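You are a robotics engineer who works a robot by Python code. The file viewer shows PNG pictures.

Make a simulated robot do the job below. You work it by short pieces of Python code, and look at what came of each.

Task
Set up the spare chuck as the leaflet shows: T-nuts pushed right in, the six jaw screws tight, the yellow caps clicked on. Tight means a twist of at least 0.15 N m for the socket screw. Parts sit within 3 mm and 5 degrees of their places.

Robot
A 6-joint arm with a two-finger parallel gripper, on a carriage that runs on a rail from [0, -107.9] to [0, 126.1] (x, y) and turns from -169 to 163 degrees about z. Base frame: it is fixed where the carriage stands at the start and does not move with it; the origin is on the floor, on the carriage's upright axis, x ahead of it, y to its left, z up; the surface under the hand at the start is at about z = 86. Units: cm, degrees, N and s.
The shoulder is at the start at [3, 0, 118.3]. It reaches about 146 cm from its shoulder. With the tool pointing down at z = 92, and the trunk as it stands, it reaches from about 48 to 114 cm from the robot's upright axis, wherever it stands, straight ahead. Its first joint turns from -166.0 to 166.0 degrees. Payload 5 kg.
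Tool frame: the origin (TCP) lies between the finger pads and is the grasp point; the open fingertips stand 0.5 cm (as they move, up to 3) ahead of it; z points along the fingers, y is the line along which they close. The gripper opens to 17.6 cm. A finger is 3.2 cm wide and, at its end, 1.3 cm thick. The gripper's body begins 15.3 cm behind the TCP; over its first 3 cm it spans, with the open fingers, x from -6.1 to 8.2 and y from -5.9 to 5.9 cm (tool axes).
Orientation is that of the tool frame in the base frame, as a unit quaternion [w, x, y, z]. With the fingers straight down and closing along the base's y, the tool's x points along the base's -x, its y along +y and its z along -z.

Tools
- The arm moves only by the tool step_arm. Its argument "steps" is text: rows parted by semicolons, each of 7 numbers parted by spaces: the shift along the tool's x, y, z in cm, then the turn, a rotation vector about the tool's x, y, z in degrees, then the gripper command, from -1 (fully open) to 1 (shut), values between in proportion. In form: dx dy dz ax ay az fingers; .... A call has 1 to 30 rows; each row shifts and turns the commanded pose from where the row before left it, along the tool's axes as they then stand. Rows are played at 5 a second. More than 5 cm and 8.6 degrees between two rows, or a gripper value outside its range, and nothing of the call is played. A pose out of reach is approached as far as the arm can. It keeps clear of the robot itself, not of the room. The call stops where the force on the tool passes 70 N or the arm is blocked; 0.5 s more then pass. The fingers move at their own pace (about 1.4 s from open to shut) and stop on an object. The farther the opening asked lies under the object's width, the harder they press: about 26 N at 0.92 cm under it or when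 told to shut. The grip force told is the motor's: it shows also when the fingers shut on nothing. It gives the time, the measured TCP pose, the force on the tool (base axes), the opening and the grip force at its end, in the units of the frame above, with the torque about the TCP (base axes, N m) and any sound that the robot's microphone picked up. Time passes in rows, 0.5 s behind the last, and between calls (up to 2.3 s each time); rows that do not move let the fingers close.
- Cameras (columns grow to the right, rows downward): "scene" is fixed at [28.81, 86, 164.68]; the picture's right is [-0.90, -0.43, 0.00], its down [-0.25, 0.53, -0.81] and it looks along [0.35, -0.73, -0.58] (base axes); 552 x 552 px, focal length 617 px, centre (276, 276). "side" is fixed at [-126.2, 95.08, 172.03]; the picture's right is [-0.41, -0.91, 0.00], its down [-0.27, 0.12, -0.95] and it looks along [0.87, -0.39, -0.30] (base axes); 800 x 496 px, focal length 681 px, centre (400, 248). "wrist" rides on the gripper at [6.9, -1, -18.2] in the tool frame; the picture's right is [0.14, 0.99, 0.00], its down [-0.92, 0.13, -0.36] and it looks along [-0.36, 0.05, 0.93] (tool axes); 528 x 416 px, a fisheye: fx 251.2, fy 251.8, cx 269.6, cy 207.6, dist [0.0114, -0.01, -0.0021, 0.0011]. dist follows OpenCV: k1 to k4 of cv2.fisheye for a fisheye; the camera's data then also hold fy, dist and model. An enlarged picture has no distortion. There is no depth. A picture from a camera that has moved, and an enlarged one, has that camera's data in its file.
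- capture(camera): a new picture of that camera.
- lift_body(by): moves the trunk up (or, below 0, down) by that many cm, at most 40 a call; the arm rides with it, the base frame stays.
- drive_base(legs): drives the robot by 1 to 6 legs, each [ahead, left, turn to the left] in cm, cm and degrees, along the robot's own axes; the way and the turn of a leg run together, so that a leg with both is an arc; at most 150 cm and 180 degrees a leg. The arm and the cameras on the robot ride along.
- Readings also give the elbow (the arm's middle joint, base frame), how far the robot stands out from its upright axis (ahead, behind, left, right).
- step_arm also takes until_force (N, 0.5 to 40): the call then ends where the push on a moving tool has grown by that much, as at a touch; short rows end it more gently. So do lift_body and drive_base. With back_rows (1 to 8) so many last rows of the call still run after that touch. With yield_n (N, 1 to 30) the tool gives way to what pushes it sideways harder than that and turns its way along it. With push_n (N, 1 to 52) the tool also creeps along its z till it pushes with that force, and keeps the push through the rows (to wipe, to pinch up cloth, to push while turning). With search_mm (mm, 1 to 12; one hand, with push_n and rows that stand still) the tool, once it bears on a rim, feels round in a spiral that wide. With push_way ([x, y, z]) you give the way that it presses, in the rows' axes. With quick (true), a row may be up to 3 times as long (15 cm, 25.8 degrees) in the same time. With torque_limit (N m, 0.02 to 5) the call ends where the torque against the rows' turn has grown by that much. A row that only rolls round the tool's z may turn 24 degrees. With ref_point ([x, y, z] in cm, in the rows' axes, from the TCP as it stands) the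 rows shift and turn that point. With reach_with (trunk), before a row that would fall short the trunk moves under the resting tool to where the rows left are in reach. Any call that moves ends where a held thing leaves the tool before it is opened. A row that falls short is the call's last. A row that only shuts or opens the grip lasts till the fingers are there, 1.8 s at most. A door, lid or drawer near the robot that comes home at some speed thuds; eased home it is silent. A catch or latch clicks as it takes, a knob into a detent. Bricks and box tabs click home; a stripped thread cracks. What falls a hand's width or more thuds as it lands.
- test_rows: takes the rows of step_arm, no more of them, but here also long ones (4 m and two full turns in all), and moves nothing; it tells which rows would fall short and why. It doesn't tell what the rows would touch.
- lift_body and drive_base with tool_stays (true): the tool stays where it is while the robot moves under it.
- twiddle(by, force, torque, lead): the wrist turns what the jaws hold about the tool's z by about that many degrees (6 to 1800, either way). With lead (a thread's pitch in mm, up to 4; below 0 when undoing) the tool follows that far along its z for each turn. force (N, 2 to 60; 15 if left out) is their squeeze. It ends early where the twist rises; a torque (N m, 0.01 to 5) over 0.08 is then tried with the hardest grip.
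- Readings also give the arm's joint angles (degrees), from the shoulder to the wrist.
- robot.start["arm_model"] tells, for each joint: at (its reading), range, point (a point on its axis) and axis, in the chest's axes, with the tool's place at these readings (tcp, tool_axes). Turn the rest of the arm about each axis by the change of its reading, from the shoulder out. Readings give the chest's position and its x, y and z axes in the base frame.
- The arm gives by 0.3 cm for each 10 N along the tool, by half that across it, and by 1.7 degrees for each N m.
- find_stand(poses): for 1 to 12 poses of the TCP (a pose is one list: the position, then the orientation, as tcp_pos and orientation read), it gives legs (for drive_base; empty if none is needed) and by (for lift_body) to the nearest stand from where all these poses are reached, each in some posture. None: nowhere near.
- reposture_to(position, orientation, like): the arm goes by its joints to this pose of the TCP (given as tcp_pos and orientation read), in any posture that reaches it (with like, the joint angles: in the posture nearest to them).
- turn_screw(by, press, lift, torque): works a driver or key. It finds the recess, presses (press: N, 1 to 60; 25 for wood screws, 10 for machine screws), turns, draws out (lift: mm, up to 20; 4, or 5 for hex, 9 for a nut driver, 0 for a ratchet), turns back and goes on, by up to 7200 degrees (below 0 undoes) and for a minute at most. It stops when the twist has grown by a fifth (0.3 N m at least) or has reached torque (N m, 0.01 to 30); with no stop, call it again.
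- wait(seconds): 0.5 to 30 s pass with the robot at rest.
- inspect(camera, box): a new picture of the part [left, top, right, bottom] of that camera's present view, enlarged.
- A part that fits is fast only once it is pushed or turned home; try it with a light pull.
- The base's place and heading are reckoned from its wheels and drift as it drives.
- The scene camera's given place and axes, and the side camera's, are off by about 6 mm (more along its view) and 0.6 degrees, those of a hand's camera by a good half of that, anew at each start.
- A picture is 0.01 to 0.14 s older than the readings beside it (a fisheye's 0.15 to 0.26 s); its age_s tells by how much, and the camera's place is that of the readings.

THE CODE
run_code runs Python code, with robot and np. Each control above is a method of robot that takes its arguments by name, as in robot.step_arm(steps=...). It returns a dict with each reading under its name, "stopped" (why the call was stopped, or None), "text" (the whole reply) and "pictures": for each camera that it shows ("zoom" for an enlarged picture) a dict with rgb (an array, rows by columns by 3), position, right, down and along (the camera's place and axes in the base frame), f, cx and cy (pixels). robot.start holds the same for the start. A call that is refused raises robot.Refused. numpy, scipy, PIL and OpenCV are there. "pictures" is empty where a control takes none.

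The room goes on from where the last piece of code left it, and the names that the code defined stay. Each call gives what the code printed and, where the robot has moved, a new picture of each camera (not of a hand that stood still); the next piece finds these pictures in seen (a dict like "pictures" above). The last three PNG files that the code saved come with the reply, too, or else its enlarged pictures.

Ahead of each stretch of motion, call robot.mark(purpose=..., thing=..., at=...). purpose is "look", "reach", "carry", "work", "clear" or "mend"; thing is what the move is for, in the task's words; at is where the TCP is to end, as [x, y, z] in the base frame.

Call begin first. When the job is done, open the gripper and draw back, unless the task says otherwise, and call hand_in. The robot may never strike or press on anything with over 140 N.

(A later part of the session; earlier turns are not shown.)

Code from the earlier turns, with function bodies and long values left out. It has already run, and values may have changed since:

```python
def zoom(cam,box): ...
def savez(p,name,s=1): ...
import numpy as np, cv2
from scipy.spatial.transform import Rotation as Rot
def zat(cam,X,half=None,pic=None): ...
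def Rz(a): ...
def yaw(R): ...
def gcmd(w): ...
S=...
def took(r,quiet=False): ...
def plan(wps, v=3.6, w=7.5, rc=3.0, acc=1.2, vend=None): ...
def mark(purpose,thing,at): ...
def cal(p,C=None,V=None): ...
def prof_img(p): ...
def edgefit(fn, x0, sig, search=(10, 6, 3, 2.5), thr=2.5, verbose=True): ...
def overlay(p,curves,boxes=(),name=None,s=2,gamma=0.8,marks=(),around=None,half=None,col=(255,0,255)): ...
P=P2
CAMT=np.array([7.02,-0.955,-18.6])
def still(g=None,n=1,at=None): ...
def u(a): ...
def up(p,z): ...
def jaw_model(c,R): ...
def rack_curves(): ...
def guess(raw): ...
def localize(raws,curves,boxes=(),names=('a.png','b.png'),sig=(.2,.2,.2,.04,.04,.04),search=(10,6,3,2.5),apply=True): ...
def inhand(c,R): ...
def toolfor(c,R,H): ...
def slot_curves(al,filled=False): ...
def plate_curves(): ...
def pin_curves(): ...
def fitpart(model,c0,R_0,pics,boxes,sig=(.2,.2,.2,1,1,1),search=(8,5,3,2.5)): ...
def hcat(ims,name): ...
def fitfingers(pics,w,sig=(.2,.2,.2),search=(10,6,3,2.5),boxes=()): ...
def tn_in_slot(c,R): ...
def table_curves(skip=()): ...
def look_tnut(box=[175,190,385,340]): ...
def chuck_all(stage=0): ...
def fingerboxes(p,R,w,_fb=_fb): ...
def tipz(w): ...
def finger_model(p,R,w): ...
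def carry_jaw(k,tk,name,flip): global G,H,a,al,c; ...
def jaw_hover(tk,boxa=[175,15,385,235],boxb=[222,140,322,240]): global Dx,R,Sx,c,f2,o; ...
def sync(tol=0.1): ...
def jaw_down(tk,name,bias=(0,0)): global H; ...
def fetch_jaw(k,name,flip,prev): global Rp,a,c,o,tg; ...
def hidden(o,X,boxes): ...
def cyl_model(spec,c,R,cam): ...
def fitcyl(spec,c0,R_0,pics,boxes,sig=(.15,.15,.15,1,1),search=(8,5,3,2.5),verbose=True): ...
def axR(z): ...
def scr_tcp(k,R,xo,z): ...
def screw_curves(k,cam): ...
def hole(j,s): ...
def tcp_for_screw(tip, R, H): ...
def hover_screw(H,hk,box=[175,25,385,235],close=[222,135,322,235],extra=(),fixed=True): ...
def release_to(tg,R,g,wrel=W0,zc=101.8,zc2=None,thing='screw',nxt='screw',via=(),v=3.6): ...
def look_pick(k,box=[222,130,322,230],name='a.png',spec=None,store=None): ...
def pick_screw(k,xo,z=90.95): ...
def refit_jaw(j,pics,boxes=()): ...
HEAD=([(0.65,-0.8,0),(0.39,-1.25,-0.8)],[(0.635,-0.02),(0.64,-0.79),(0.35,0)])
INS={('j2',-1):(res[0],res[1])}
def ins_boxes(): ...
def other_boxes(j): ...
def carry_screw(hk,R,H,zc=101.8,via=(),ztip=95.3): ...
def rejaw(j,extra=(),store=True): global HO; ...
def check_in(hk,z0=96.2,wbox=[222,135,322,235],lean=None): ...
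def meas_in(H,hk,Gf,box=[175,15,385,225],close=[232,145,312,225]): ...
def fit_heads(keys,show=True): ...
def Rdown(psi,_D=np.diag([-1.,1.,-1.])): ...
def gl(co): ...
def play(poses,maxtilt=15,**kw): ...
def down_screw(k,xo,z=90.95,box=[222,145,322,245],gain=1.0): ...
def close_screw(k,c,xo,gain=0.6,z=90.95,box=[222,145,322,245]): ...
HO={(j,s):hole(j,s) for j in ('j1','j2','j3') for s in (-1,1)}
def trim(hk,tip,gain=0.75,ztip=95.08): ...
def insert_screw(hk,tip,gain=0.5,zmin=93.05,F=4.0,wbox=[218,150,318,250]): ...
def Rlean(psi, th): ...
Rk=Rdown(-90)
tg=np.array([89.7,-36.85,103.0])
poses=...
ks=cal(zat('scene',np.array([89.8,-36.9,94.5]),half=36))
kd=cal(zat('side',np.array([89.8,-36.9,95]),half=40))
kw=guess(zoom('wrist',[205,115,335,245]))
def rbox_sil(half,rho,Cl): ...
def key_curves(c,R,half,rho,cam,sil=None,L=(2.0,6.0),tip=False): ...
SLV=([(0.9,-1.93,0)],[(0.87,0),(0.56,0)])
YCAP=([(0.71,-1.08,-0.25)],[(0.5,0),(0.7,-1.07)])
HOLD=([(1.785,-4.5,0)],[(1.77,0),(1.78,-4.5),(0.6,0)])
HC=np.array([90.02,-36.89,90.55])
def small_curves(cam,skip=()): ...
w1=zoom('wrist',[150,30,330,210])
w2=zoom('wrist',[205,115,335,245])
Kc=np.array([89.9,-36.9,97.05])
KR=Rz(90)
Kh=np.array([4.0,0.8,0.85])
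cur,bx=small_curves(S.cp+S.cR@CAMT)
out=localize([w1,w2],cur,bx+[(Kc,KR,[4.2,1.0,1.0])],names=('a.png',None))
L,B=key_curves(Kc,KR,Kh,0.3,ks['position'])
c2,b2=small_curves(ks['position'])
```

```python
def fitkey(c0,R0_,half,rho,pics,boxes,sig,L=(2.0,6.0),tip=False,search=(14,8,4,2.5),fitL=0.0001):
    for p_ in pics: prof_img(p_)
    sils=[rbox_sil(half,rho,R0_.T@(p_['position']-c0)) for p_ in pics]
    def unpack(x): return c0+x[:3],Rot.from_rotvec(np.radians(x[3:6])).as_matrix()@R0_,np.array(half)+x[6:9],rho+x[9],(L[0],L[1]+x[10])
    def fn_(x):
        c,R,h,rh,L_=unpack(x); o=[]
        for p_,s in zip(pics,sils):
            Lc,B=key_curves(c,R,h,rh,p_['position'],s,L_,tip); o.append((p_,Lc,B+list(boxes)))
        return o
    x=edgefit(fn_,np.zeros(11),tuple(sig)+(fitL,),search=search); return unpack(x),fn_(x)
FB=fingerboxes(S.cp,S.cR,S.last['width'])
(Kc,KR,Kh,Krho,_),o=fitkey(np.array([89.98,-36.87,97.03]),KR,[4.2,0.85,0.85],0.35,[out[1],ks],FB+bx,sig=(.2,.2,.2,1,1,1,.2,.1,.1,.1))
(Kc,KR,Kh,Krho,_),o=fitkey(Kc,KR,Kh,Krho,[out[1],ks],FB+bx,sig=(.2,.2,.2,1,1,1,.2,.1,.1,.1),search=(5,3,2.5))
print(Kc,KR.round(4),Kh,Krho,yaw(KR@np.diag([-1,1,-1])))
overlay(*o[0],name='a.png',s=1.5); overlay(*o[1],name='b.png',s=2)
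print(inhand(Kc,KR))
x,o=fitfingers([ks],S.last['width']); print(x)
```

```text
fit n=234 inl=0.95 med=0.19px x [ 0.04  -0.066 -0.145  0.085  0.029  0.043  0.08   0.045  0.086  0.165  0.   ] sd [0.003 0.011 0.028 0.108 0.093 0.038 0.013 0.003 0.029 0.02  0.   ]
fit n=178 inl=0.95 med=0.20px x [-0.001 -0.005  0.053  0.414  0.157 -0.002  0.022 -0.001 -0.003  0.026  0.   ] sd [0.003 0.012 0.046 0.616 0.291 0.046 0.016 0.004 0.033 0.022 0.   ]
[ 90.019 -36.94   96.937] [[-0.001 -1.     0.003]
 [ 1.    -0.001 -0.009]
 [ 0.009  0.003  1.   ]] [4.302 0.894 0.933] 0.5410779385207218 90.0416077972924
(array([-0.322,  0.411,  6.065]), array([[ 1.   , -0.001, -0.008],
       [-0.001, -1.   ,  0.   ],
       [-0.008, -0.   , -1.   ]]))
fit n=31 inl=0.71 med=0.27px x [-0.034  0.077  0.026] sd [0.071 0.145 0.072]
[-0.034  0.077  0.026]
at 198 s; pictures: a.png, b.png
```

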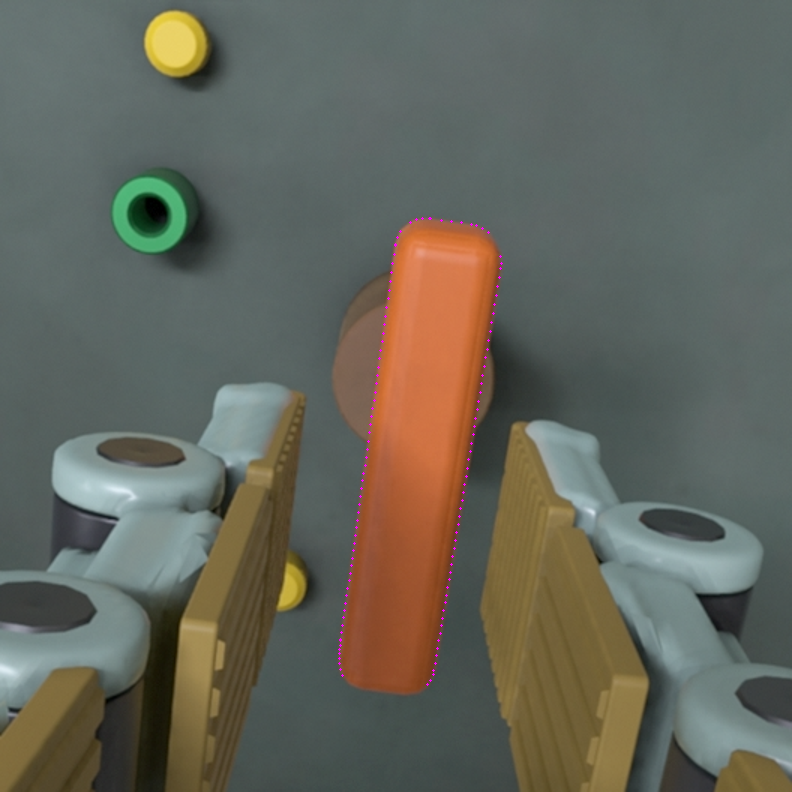

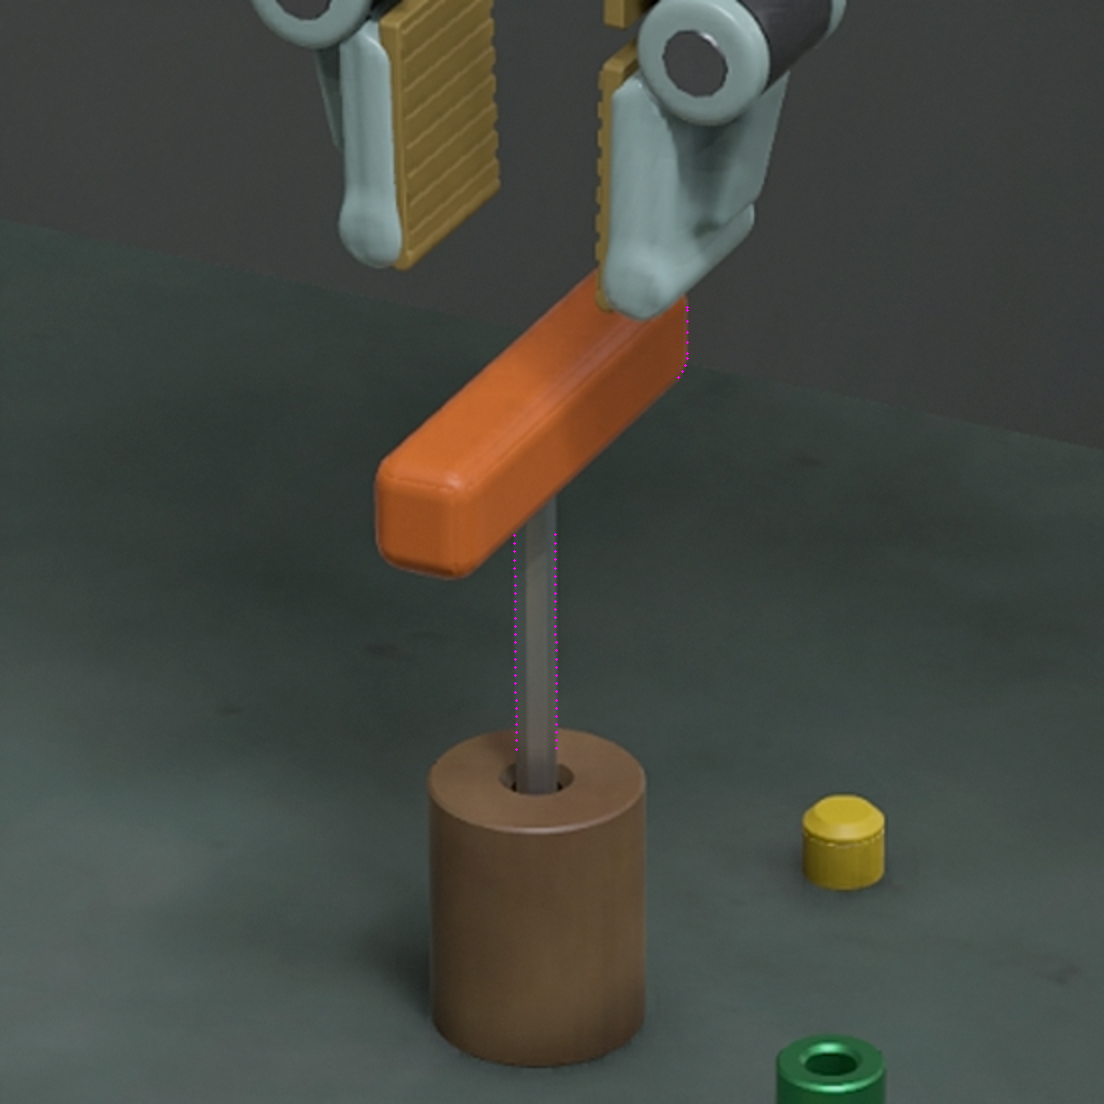

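```python
def key_curves(c,R,half,rho,cam,sil=None,L=(2.0,6.0),tip=False):
    sil=sil if sil is not None else rbox_sil(half,rho,R.T@(cam-c))
    cur=[c+(Sg*(np.array(half)-rho)+rho*N)@R.T for Sg,N in sil]
    spec=([(0.33,-L[1],-L[0])],[(0.31,-L[1])] if tip else [])
    Ls,Bs=cyl_model(spec,c,R,cam)
    return cur+Ls,[(c,R,list(np.array(half)-0.45*rho-0.04))]+Bs
for it in range(2):
    (Kc,KR,Kh,Krho,_),o=fitkey(Kc,KR,Kh,Krho,[out[1],ks],FB+bx,sig=(.2,.2,.2,1,1,1,.2,.1,.1,.1),search=(6,3,2.5))
print(Kc,KR.round(4),Kh,Krho)
overlay(*o[0],name='a.png',s=1.5); overlay(*o[1],name='b.png',s=2)
print(inhand(Kc,KR))
```

```text
fit n=310 inl=0.96 med=0.09px x [-0.004  0.025  0.013 -0.539 -0.147 -0.017 -0.039 -0.004  0.074 -0.017  0.   ] sd [0.002 0.004 0.003 0.069 0.075 0.033 0.006 0.002 0.007 0.012 0.   ]
fit n=311 inl=0.97 med=0.20px x [-0.    -0.001  0.     0.003 -0.005 -0.002  0.    -0.001 -0.005 -0.007 -0.   ] sd [0.002 0.004 0.003 0.07  0.074 0.033 0.006 0.002 0.007 0.012 0.   ]
[ 90.014 -36.916  96.951] [[-0.    -1.     0.001]
 [ 1.    -0.     0.001]
 [-0.001  0.001  1.   ]] [4.263 0.888 1.002] 0.5166725049124856
(array([-0.298,  0.407,  6.051]), array([[ 1.   , -0.   ,  0.001],
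       [-0.   , -1.   , -0.002],
       [ 0.001,  0.002, -1.   ]]))
at 198 s; pictures: a.png, b.png
```

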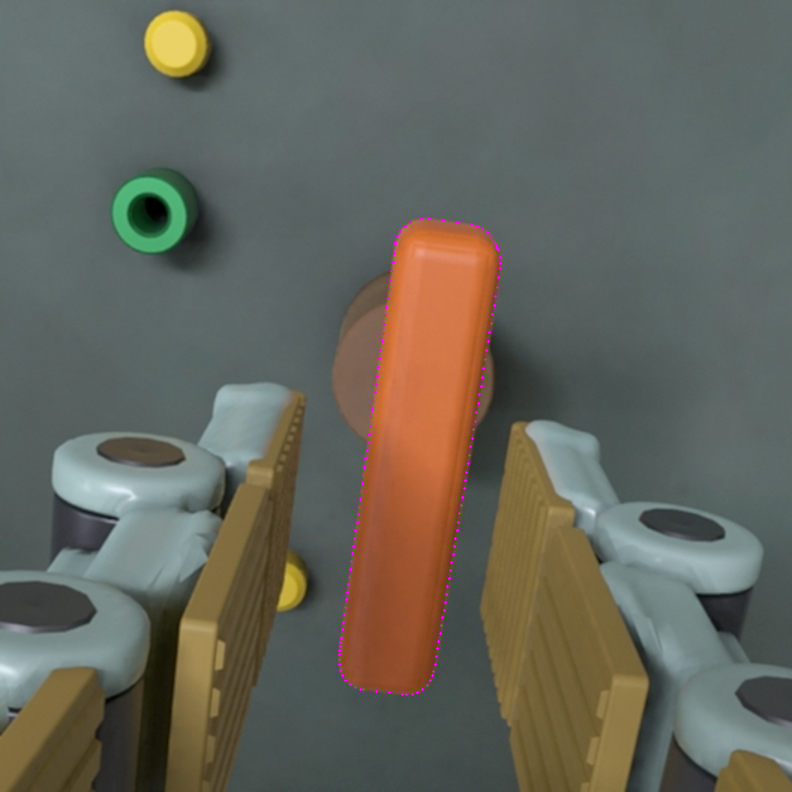

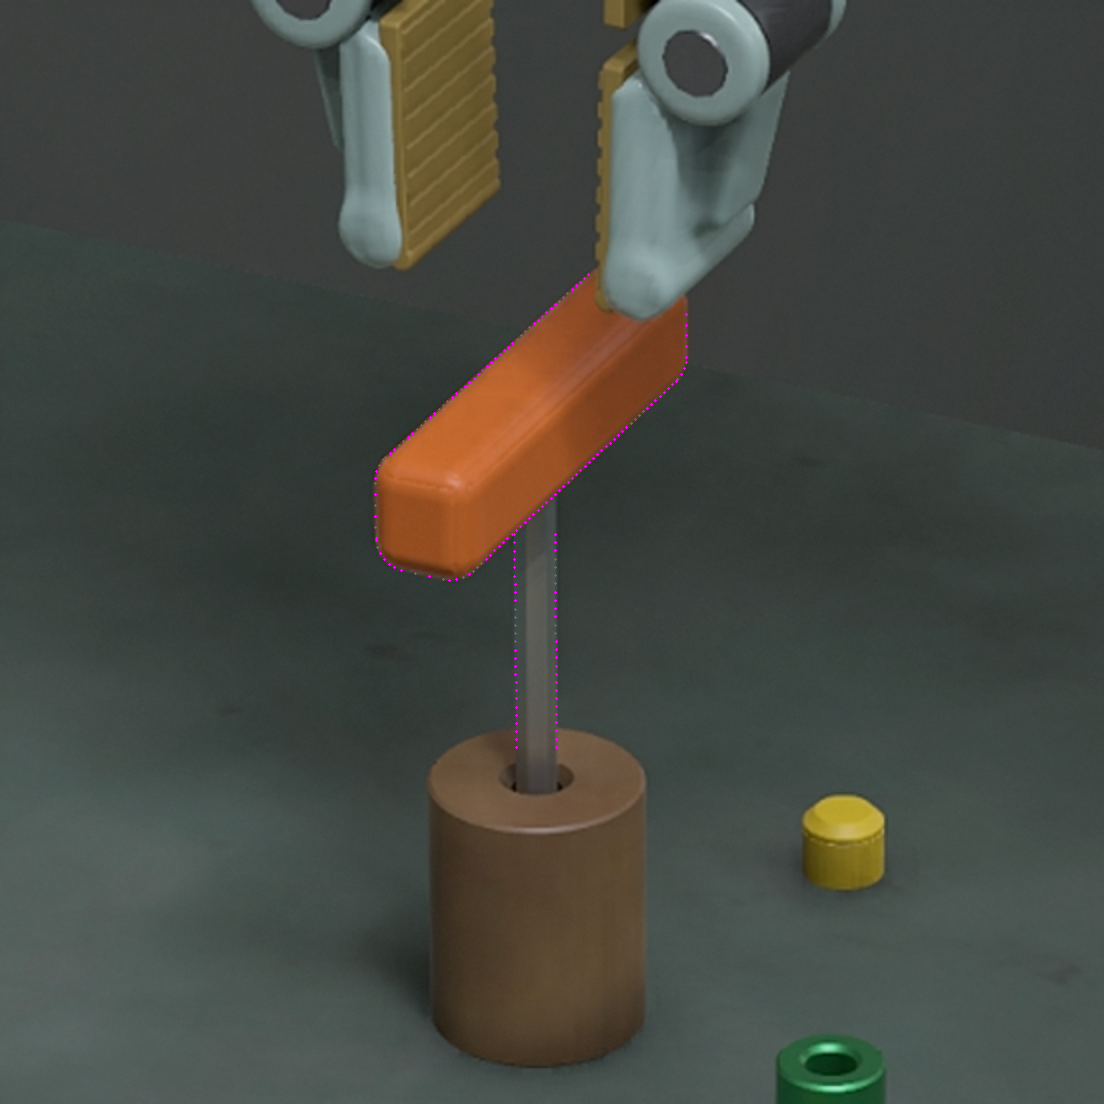

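```python
KEY0=(Kc.copy(),KR.copy())
tg=np.array([Kc[0]-0.04,Kc[1]+0.03,97.75]); mark('reach','hex key',tg)
poses=plan([(up(tg[:2],101.0),None,None),(tg,None,None)],rc=1.5)
r=play(poses+still(n=2,at=poses[-1])); sync()
def meas_key(c,R,names=('a.png','b.png')):
    kw=guess(zoom('wrist',[205,125,335,255])); FB=fingerboxes(S.cp,S.cR,S.last['width'])
    (c1,R1,_,_,_),o=fitkey(c,R,Kh,Krho,[kw],FB,sig=(.2,.2,.05,.3,.3,1,.001,.001,.001,.001))
    overlay(*o[0],name=names[0],s=1.5); h=inhand(c1,R1); print('key in hand',h[0],h[1][:,0],h[1][:,2]); return c1,R1
c1,R1=meas_key(Kc,KR)
ks=cal(zat('scene',np.array([90,-36.9,96.5]),half=36)); x,o=fitfingers([ks],S.last['width']); print(x,S.cp)
L,B=key_curves(Kc,KR,Kh,Krho,ks['position']); overlay(ks,L+o[0][1],B+o[0][2],name='b.png',s=1.5)
```

```text
t=199.7 p [ 90.27 -36.98  97.66] yaw -90.00 tilt 0.23 F [0.9, 1.0, 0.1] M [-0.02, 0.0, 0.01] w 3.21 gf 0.0 q7 67.0 | stop: None | mean force: [0.04, -0.13, -0.51] joints allow a turn about the tool's z of: [100.0, -240.0]
fit n=134 inl=0.94 med=0.18px x [-0.155 -0.087 -0.056  0.169  0.079 -0.082  0.    -0.001 -0.     0.     0.   ] sd [0.002 0.005 0.018 0.236 0.226 0.031 0.001 0.001 0.001 0.001 0.   ]
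key in hand [ 0.026 -0.319  0.716] [ 1.     0.001 -0.002] [-0.002 -0.001 -1.   ]
fit n=48 inl=0.67 med=0.48px x [0.101 0.184 0.191] sd [0.066 0.131 0.071]
[0.101 0.184 0.191] [ 90.18 -37.03  97.61]
at 200 s; pictures: scene, wrist, side, a.png, b.png
```

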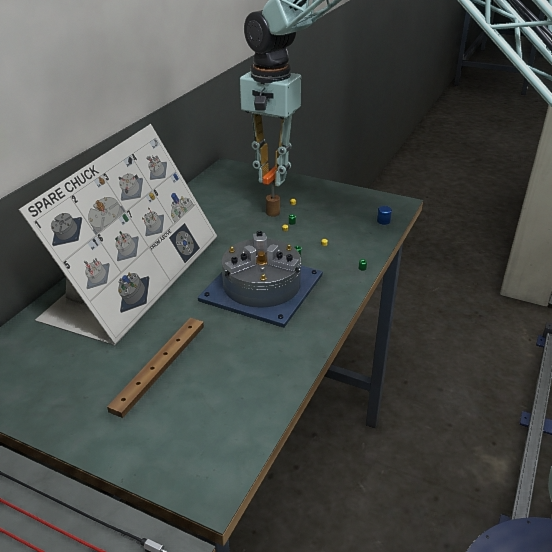

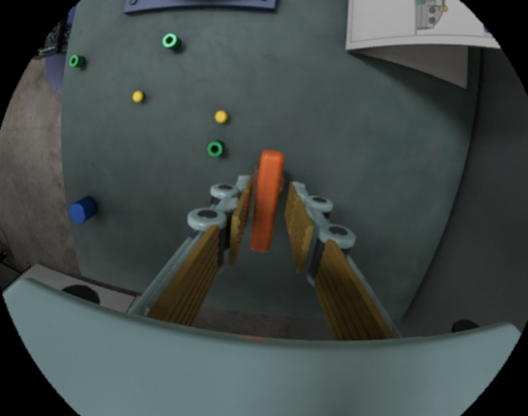

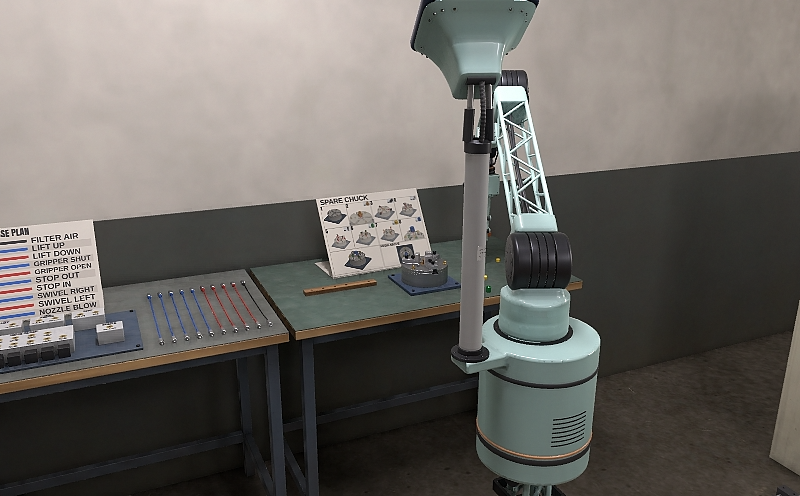

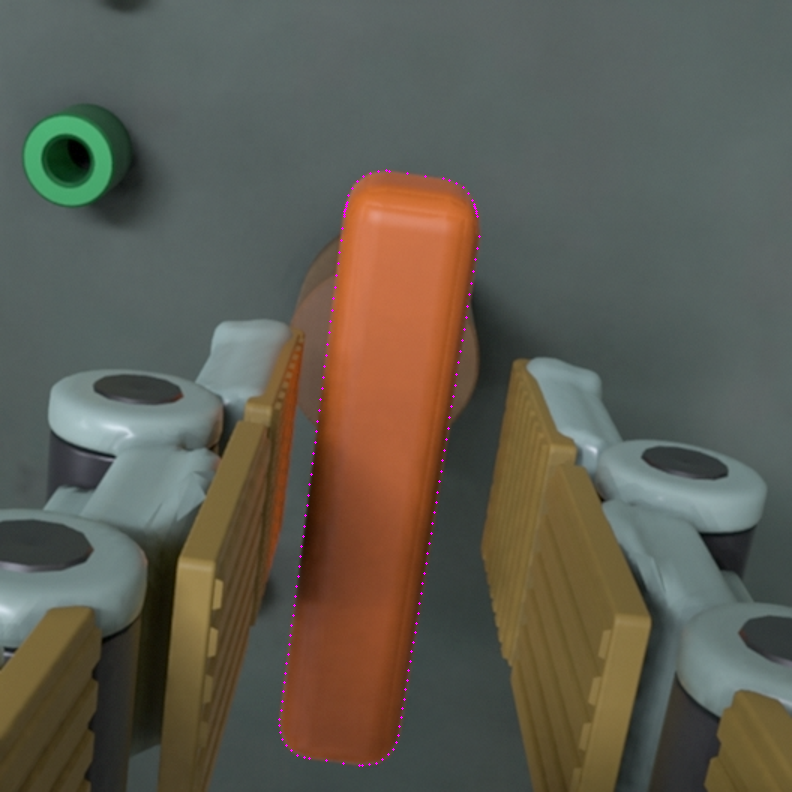

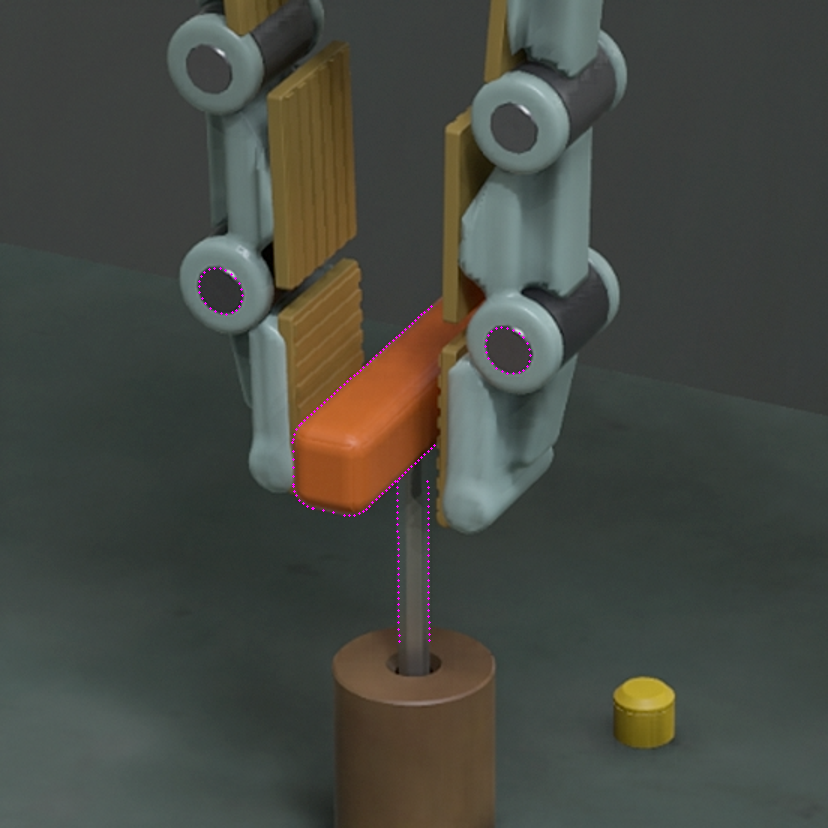

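```python
h=inhand(c1,R1)[0]
tg=S.cp+S.cR@np.array([0,h[1]*0.8,0]); mark('reach','hex key',tg)
r=play([(tg,S.cR,S.g)]*3); 
c1,R1=meas_key(c1,R1)
```

```text
t=200.5 p [ 90.08 -37.04  97.82] yaw -90.00 tilt 0.11 F [0.4, -0.1, 0.4] M [0.03, 0.0, 0.01] w 3.21 gf 0.0 q7 67.0 | stop: None | mean force: [0.04, -0.07, 0.4] joints allow a turn about the tool's z of: [100.0, -240.0]
fit n=135 inl=0.96 med=0.21px x [-0.027  0.019 -0.167  0.277  0.271 -0.042 -0.    -0.001 -0.     0.     0.   ] sd [0.002 0.005 0.018 0.235 0.214 0.032 0.001 0.001 0.001 0.001 0.   ]
key in hand [ 0.045 -0.09   0.883] [ 1.     0.002 -0.006] [-0.006  0.004 -1.   ]
at 200 s; pictures: scene, wrist, side, a.png
```

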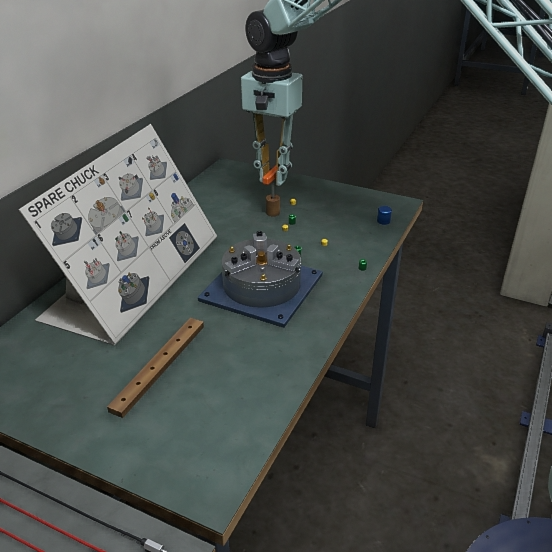

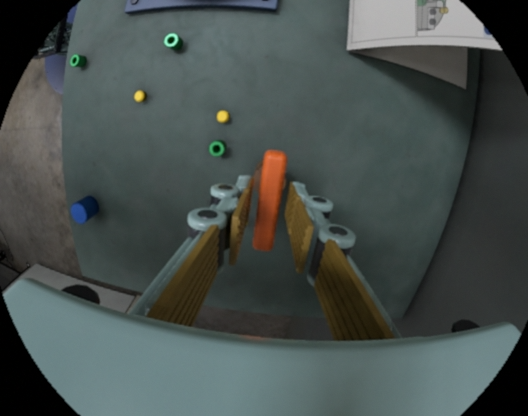

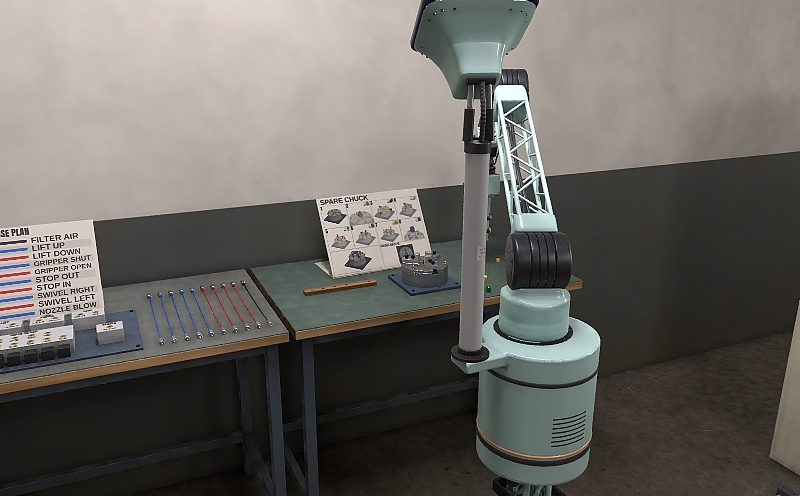

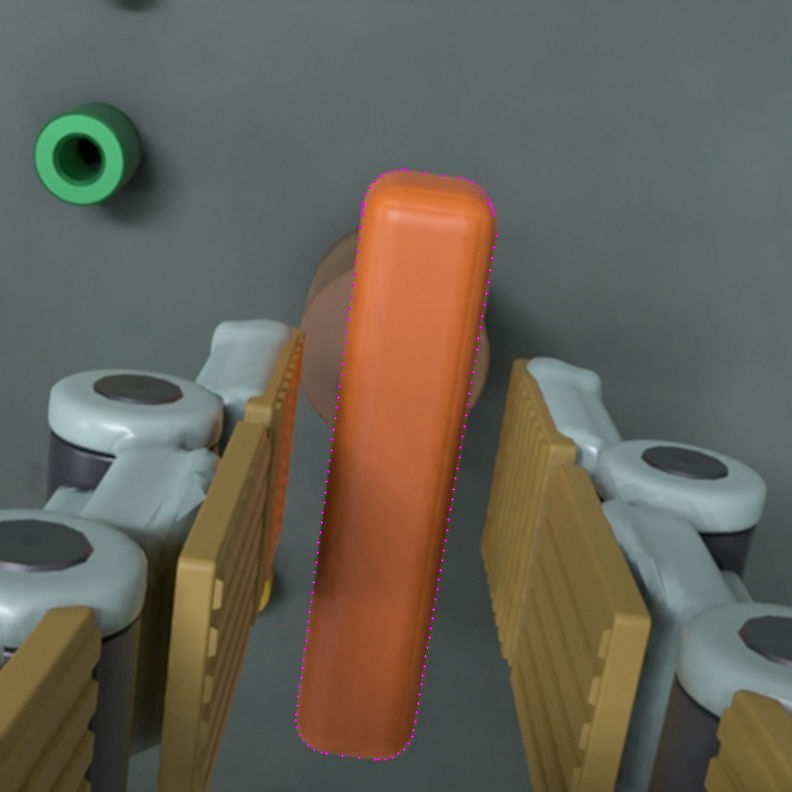

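```python
play(still(g=1.0,n=2)); sync()
c1,R1=meas_key(c1,R1); HK=inhand(c1,R1)
KEYTCP=KEY0[0]-S.cR@HK[0]; print(KEYTCP,S.p)
tg=up(INS['j3',1][0][:2],109.0); mark('carry','hex key',tg)
poses=plan([(up(S.cp[:2],107.5),None,None),(np.array([83.0,-17.5,109.6]),None,None),(tg,None,None)],rc=2.5)
for q in poses: print(q[0].round(1))
r=play(poses+still(n=3,at=poses[-1])); sync()
ks=cal(zat('scene',up(tg[:2],102),half=46)); kd=cal(zat('side',up(tg[:2],102),half=50))
c1,R1=S.cp+S.cR@HK[0],S.cR@HK[1]
for p_,nm in ((ks,'b.png'),(kd,'c.png')):
    L,B=key_curves(c1,R1,Kh,Krho,p_['position'],L=(1.2,10.5),tip=True); overlay(p_,L,B,name=nm,s=2)
```

```text
t=201.4 p [ 90.08 -37.04  97.8 ] yaw -90.00 tilt 0.11 F [1.0, 0.6, 0.1] M [0.01, -0.01, -0.03] w 1.76 gf 25.6 q7 67.0 | stop: None | mean force: [0.27, -0.09, -0.03] joints allow a turn about the tool's z of: [100.0, -240.0]
fit n=84 inl=0.92 med=0.23px x [ 0.151 -0.06   0.058  0.2    0.064  0.029 -0.     0.001  0.     0.     0.   ] sd [0.002 0.005 0.019 0.242 0.219 0.033 0.001 0.001 0.001 0.001 0.   ]
key in hand [ 0.045 -0.005  0.824] [ 1.     0.001 -0.01 ] [-0.01   0.005 -1.   ]
[ 90.021 -36.962  97.775] [ 90.08 -37.04  97.8 ]
[ 90.  -37.1  98.4]
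[ 90.  -37.1 100.4]
[ 90.  -37.1 103.5]
[ 89.9 -36.7 106.6]
[ 89.  -34.3 107.8]
[ 87.8 -31.1 108.1]
[ 86.7 -27.8 108.5]
[ 85.5 -24.6 108.8]
[ 84.4 -21.3 109.2]
[ 83.2 -18.1 109.5]
[ 82.2 -15.1 109.3]
[ 81.5 -13.3 109.1]
[ 81.2 -12.6 109. ]
t=204.7 p [ 81.29 -12.5  109.22] yaw -90.00 tilt 0.11 F [0.1, 0.5, -0.1] M [0.03, 0.0, -0.02] w 1.76 gf 25.6 q7 80.9 | stop: None | mean force: [-0.07, -0.09, -0.89] joints allow a turn about the tool's z of: [90.0, -250.0]
at 205 s; pictures: scene, wrist, side, a.png, b.png, c.png
```

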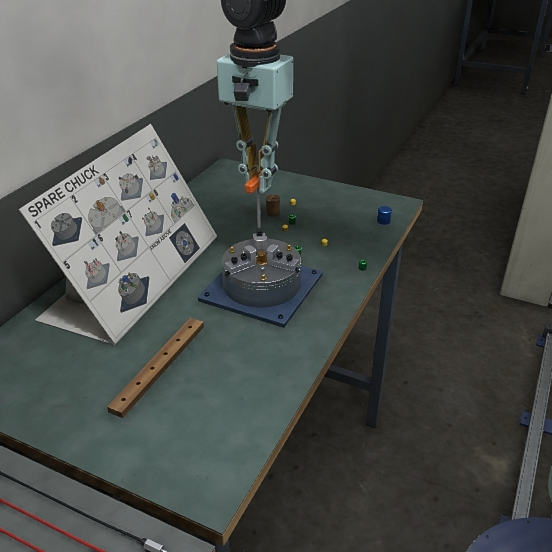

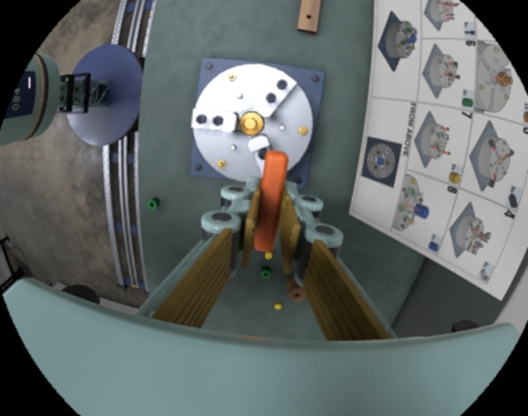

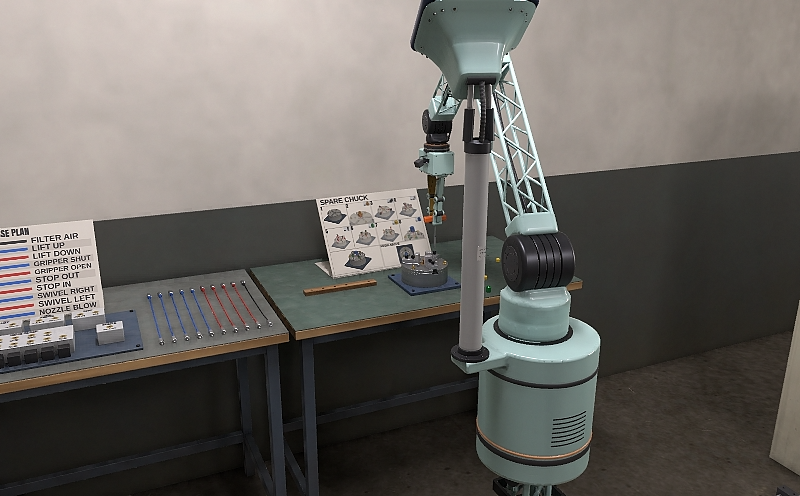

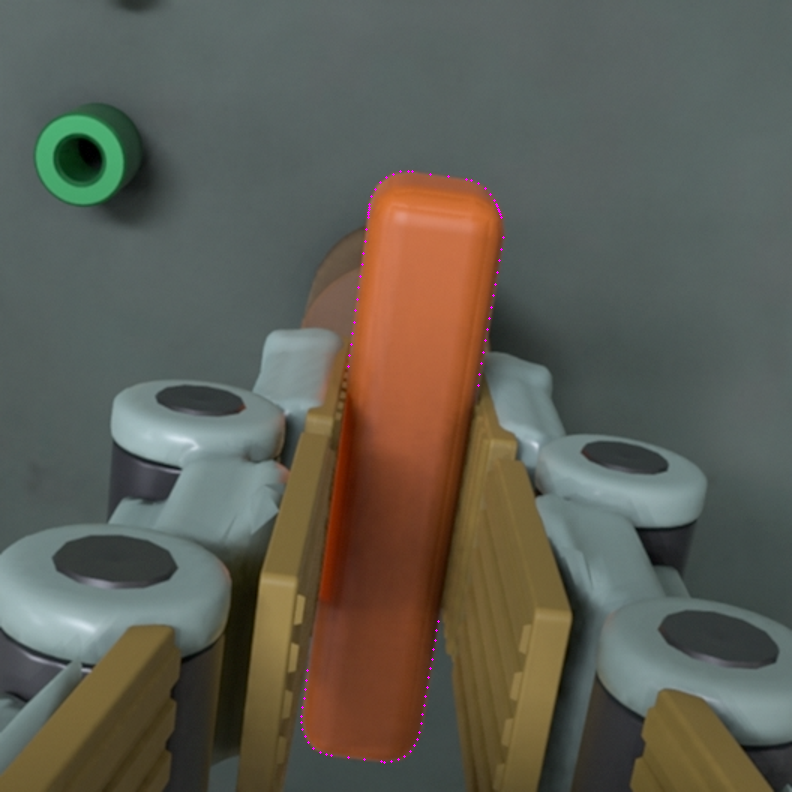

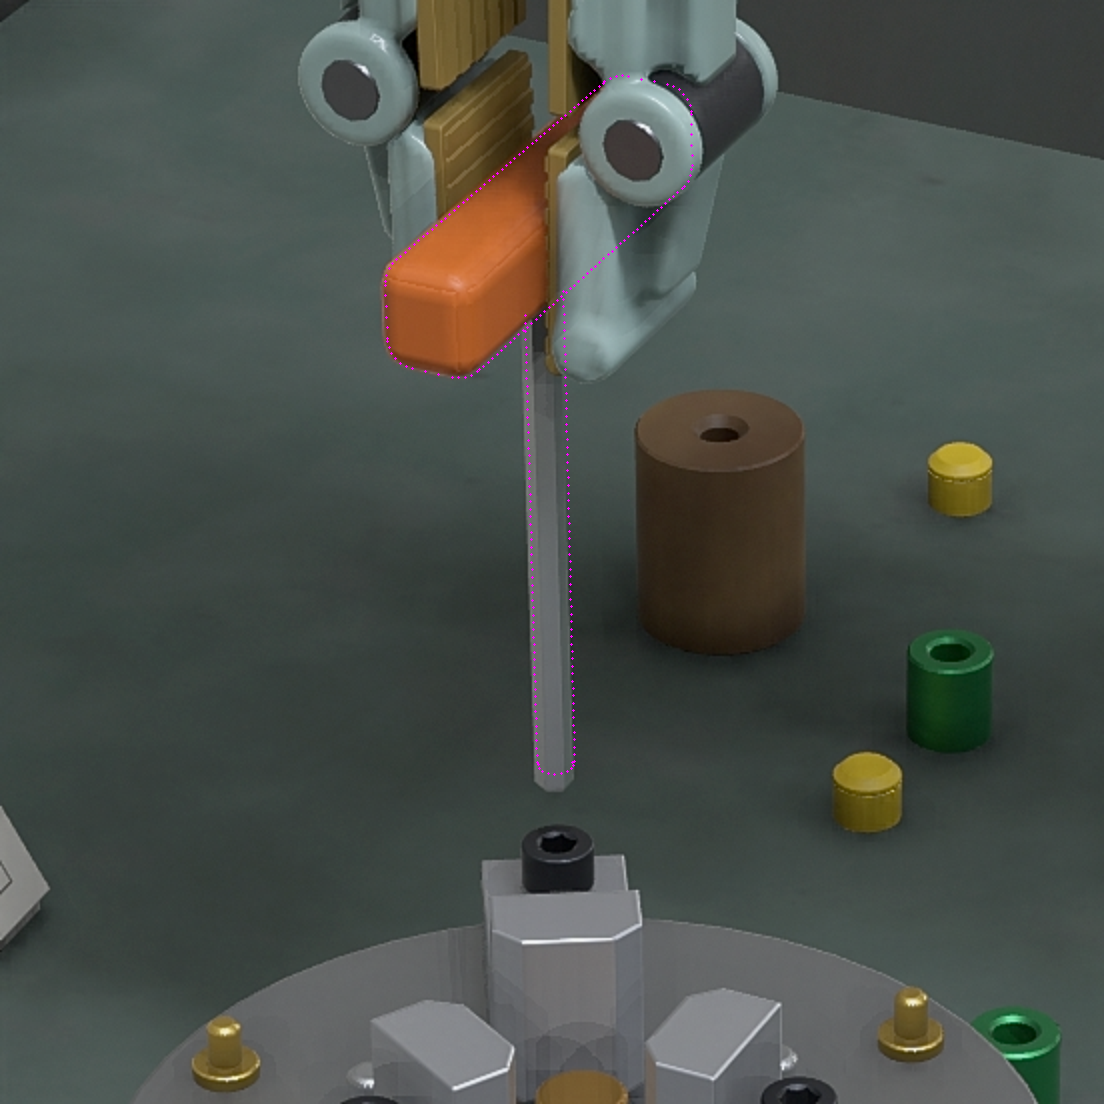

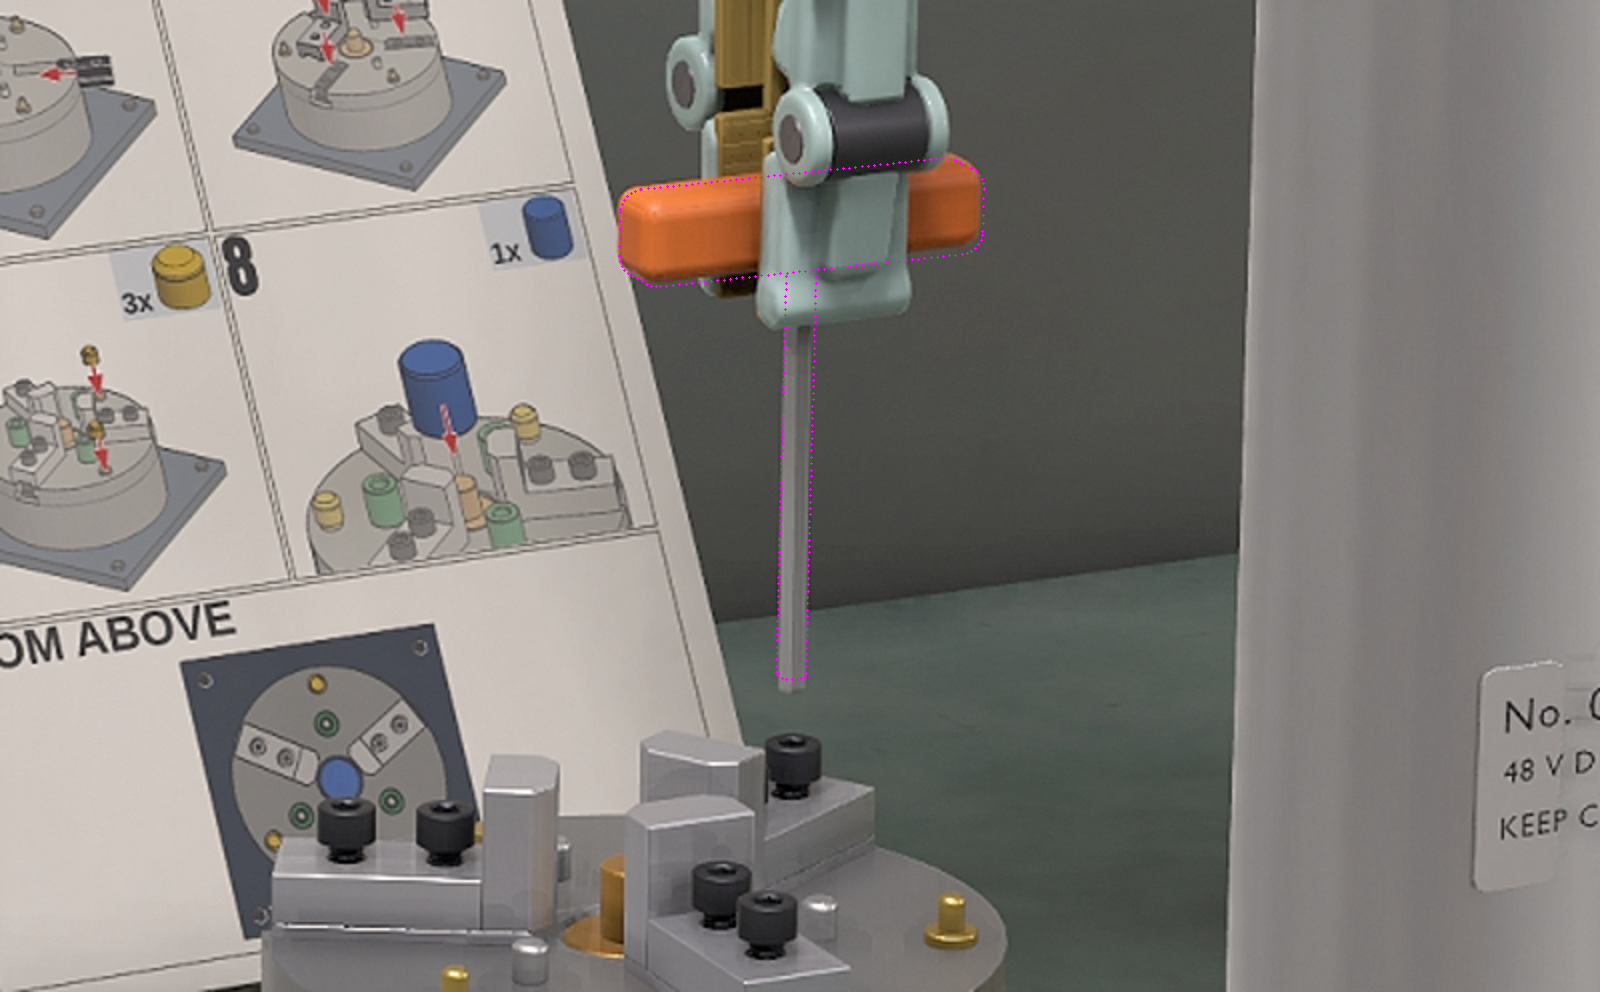

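```python
FB=fingerboxes(S.cp,S.cR,S.last['width'])
(c1,R1,_,_,L_),o=fitkey(c1,R1,Kh,Krho,[ks,kd],FB,sig=(.15,.15,.15,.5,.5,.3,.001,.001,.001,.001),L=(2.2,10.85),tip=True,fitL=0.2)
KL=L_[1]; print(KL,c1,R1[:,2],'tip',c1-KL*R1[:,2])
fit_heads([('j3',1)],show=False)
def key_tip(hk,KLx=None,show=True):
    """tip of the key from the fixed cameras"""
    c,R=S.cp+S.cR@HK[0],S.cR@HK[1]; t0=c-KL*R[:,2]
    pics=[cal(zat('scene',t0+np.array([0,0,1.0]),half=24)),cal(zat('side',t0+np.array([0,0,1.0]),half=32))]
    cur,bx=chuck_all()
    spec=([(0.33,0.05,5.0)],[(0.31,0.0)])
    res=fitcyl(spec,t0,R,pics,bx+ins_boxes()+fingerboxes(S.cp,S.cR,S.last['width']),sig=(.2,.2,.1,.3,.3),search=(16,8,4,2.5),verbose=False)
    if show:
        for o,nm in zip(res[2],('b.png','c.png')):
            L=[]
            for k,(c_,R_) in INS.items(): L+=cyl_model(HEAD,c_,R_,o[0]['position'])[0]
            overlay(o[0],o[1]+L,o[2],name=nm,s=1.5)
    print('tip',res[0],'expected',t0,'lean',np.degrees(res[1][:2,2]),'tip-head',res[0]-INS[hk][0]); return res[0]
tip=key_tip(('j3',1))
```

```text
Traceback (most recent call last):
  File "code137", line 2, in <module>
    (c1,R1,_,_,L_),o=fitkey(c1,R1,Kh,Krho,[ks,kd],FB,sig=(.15,.15,.15,.5,.5,.3,.001,.001,.001,.001),L=(2.2,10.85),tip=True,fitL=0.2)
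                     ~~~~~~^^^^^^^^^^^^^^^^^^^^^^^^^^^^^^^^^^^^^^^^^^^^^^^^^^^^^^^^^^^^^^^^^^^^^^^^^^^^^^^^^^^^^^^^^^^^^^^^^^^^^^^^^
  File "code132", line 10, in fitkey
    x=edgefit(fn_,np.zeros(11),tuple(sig)+(fitL,),search=search); return unpack(x),fn_(x)
ValueError: operands could not be broadcast together with shapes (268,2) (266,2)
at 205 s; pictures: none, as the robot has not moved
```

```python
(c1,R1,_,_,L_),o=fitkey(c1,R1,Kh,Krho,[ks,kd],FB,sig=(.15,.15,.15,.5,.5,.3,.001,.001,.001,.001),L=(2.2,10.13),tip=False)
KL=10.85; print(c1,R1[:,2],'tip',c1-KL*R1[:,2], 'tcp est',c1-S.cR@HK[0],S.cp)
fit_heads([('j3',1)],show=False)
def key_tip(hk,show=True):
    c,R=S.cp+S.cR@HK[0],S.cR@HK[1]; t0=c-KL*R[:,2]
    pics=[cal(zat('scene',t0+np.array([0,0,0.5]),half=24)),cal(zat('side',t0+np.array([0,0,0.5]),half=32))]
    cur,bx=chuck_all()
    spec=([(0.33,0.05,5.0)],[(0.31,0.0)])
    res=fitcyl(spec,t0,R,pics,bx+ins_boxes()+fingerboxes(S.cp,S.cR,S.last['width']),sig=(.2,.2,.15,.5,.5),search=(16,8,4,2.5),verbose=False)
    if show:
        for o,nm in zip(res[2],('b.png','c.png')):
            L=[]
            for k,(c_,R_) in INS.items(): L+=cyl_model(HEAD,c_,R_,o[0]['position'])[0]
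            overlay(o[0],o[1]+L,o[2],name=nm,s=1.5)
    print('tip',res[0],'expected',t0,'lean',np.degrees(res[1][:2,2]),'tip-head',res[0]-INS[hk][0]); return res[0]
tip=key_tip(('j3',1)); print('length',c1[2]-tip[2])
```

```text
fit n=337 inl=0.78 med=0.46px x [ 0.01   0.086  0.123 -0.81  -0.45   0.329 -0.    -0.001 -0.001  0.    -0.   ] sd [0.009 0.007 0.006 0.06  0.074 0.124 0.001 0.001 0.001 0.001 0.   ]
[ 81.235 -12.42  108.369] [-0.     0.004  1.   ] tip [ 81.235 -12.459  97.519] tcp est [ 81.242 -12.466 109.193] [ 81.232 -12.552 109.07 ]
('j3', 1) [ 81.195 -12.473  96.083] [ 6.368  0.008 96.083]
tip [ 81.221 -12.443  97.374] expected [ 81.14  -12.391  97.397] lean [ 0.472 -0.571] tip-head [0.027 0.03  1.291]
length 10.994903091621808
at 205 s; pictures: b.png, c.png
```

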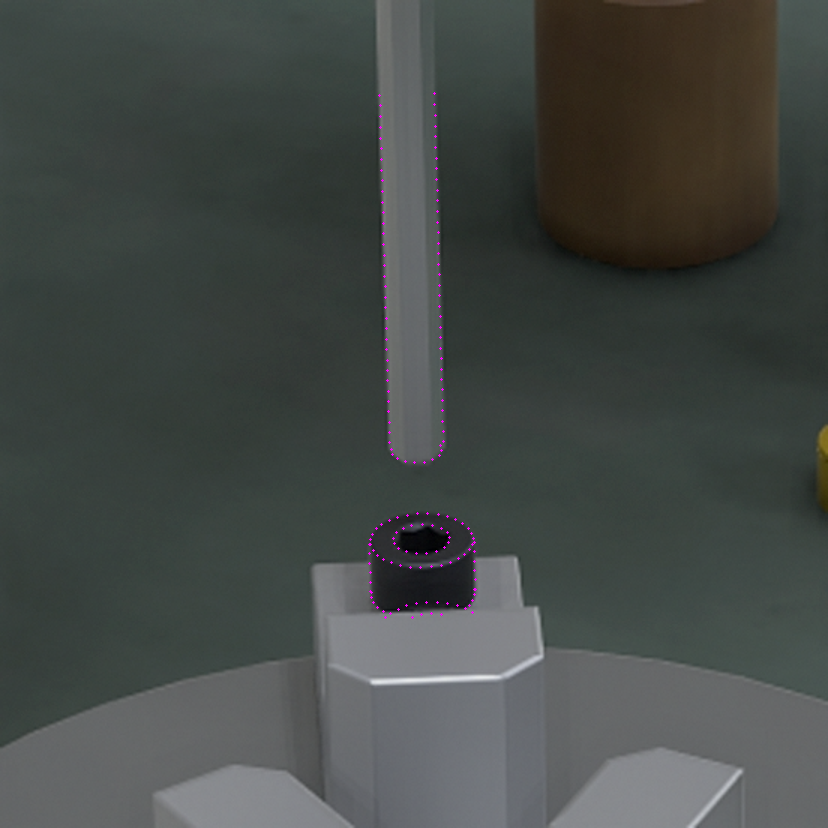

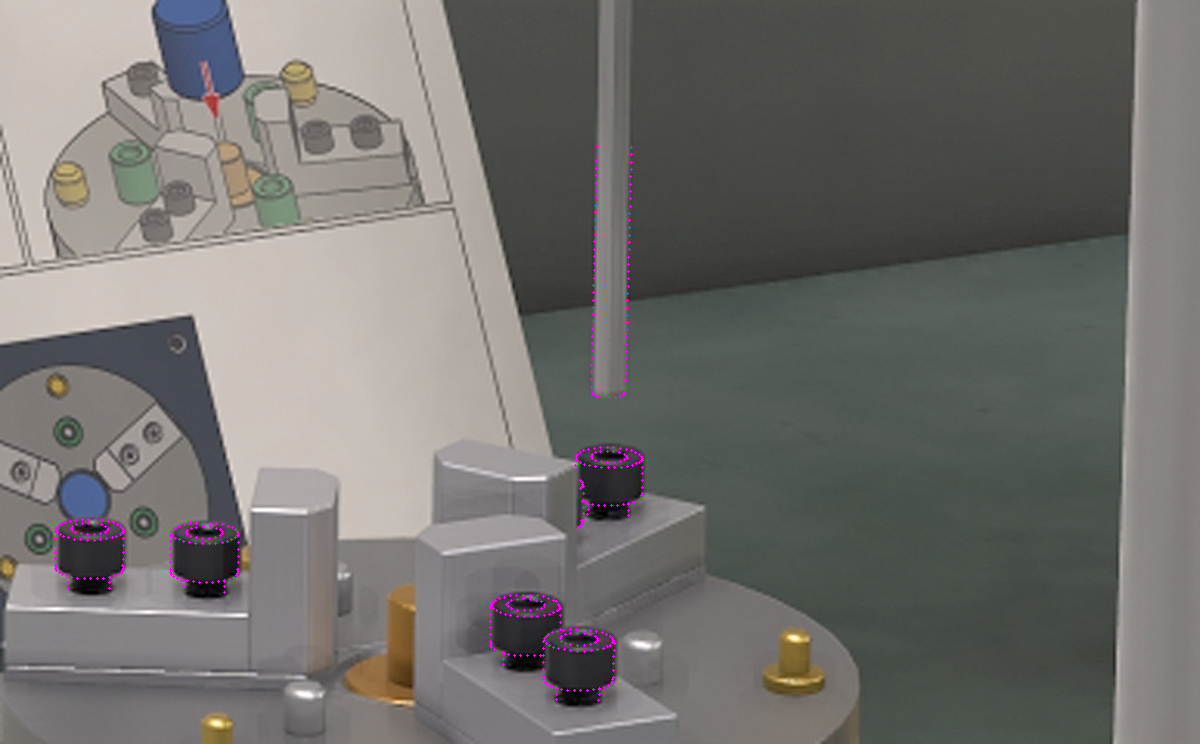

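```python
KL=11.0; HK=(np.array([0.04,0.0,0.824]),np.diag([1.,-1.,-1.]))
S.cp=S.cp+ (tip-(S.cp+S.cR@HK[0]-KL*(S.cR@HK[1])[:,2])); print(S.cp)
tg=S.cp+np.array([-0.02,-0.01,-0.7]); mark('work','jaw screw',tg)
r=play([(tg,S.cR,1.0)]*2)
tip=key_tip(('j3',1),show=False)
d=tip-INS['j3',1][0]
assert np.linalg.norm(d[:2])<0.18 and 0.3<d[2]<1.0
mark('work','jaw screw',S.cp-np.array([0,0,1.5]))
r=robot.turn_screw(by=2200,press=10,lift=5,torque=0.25); print(r['text']); took(r)
```

```text
[ 81.257 -12.491 109.198]
t=205.4 p [ 81.15 -12.57 108.79] yaw -90.00 tilt 0.11 F [0.0, 0.1, 0.1] M [0.0, 0.02, 0.0] w 1.76 gf 25.3 q7 80.9 | stop: None | joints allow a turn about the tool's z of: [90.0, -250.0]
tip [ 81.234 -12.517  96.589] expected [ 81.201 -12.453  96.674] lean [0.089 0.392] tip-head [ 0.04  -0.045  0.507]
clock: 267.6
tcp_pos: [81.14, -12.41, 107.88]
orientation: [0.003, 0.95, 0.311, -0.007]
wrist_force: [0.5, -0.1, -0.8]
moment: [-0.02, 0.0, 0.0]
width: 1.76
grasp_force: 26.2
joint angles: [8.8, 35.2, 0.0, 96.1, -0.8, 49.2, 135.5]
elbow: [43.57, -6.47, 168.58]
trunk travel left (down, up): [-15.0, 20.0]
robot x, y, heading: [-0.17, 0.31, -0.0]
stands out: [88.5, 24.7, 149.1, 130.9]
chest position: [0.05, 0.11, 118.2]
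chest axes: [[1.0, 0.0, -0.0001], [0.0, 1.0, 0.0], [0.0001, 0.0, 1.0]]
turned: 652.0
t=267.6 p [ 81.14 -12.41 107.88] yaw -143.75 tilt 0.87 F [0.5, -0.1, -0.8] M [-0.02, 0.0, 0.0] w 1.76 gf 26.2 q7 135.5 | stop: None | turned: 652.0
at 268 s; pictures: scene, wrist, side, 527_zoom.png, 528_zoom.png
```

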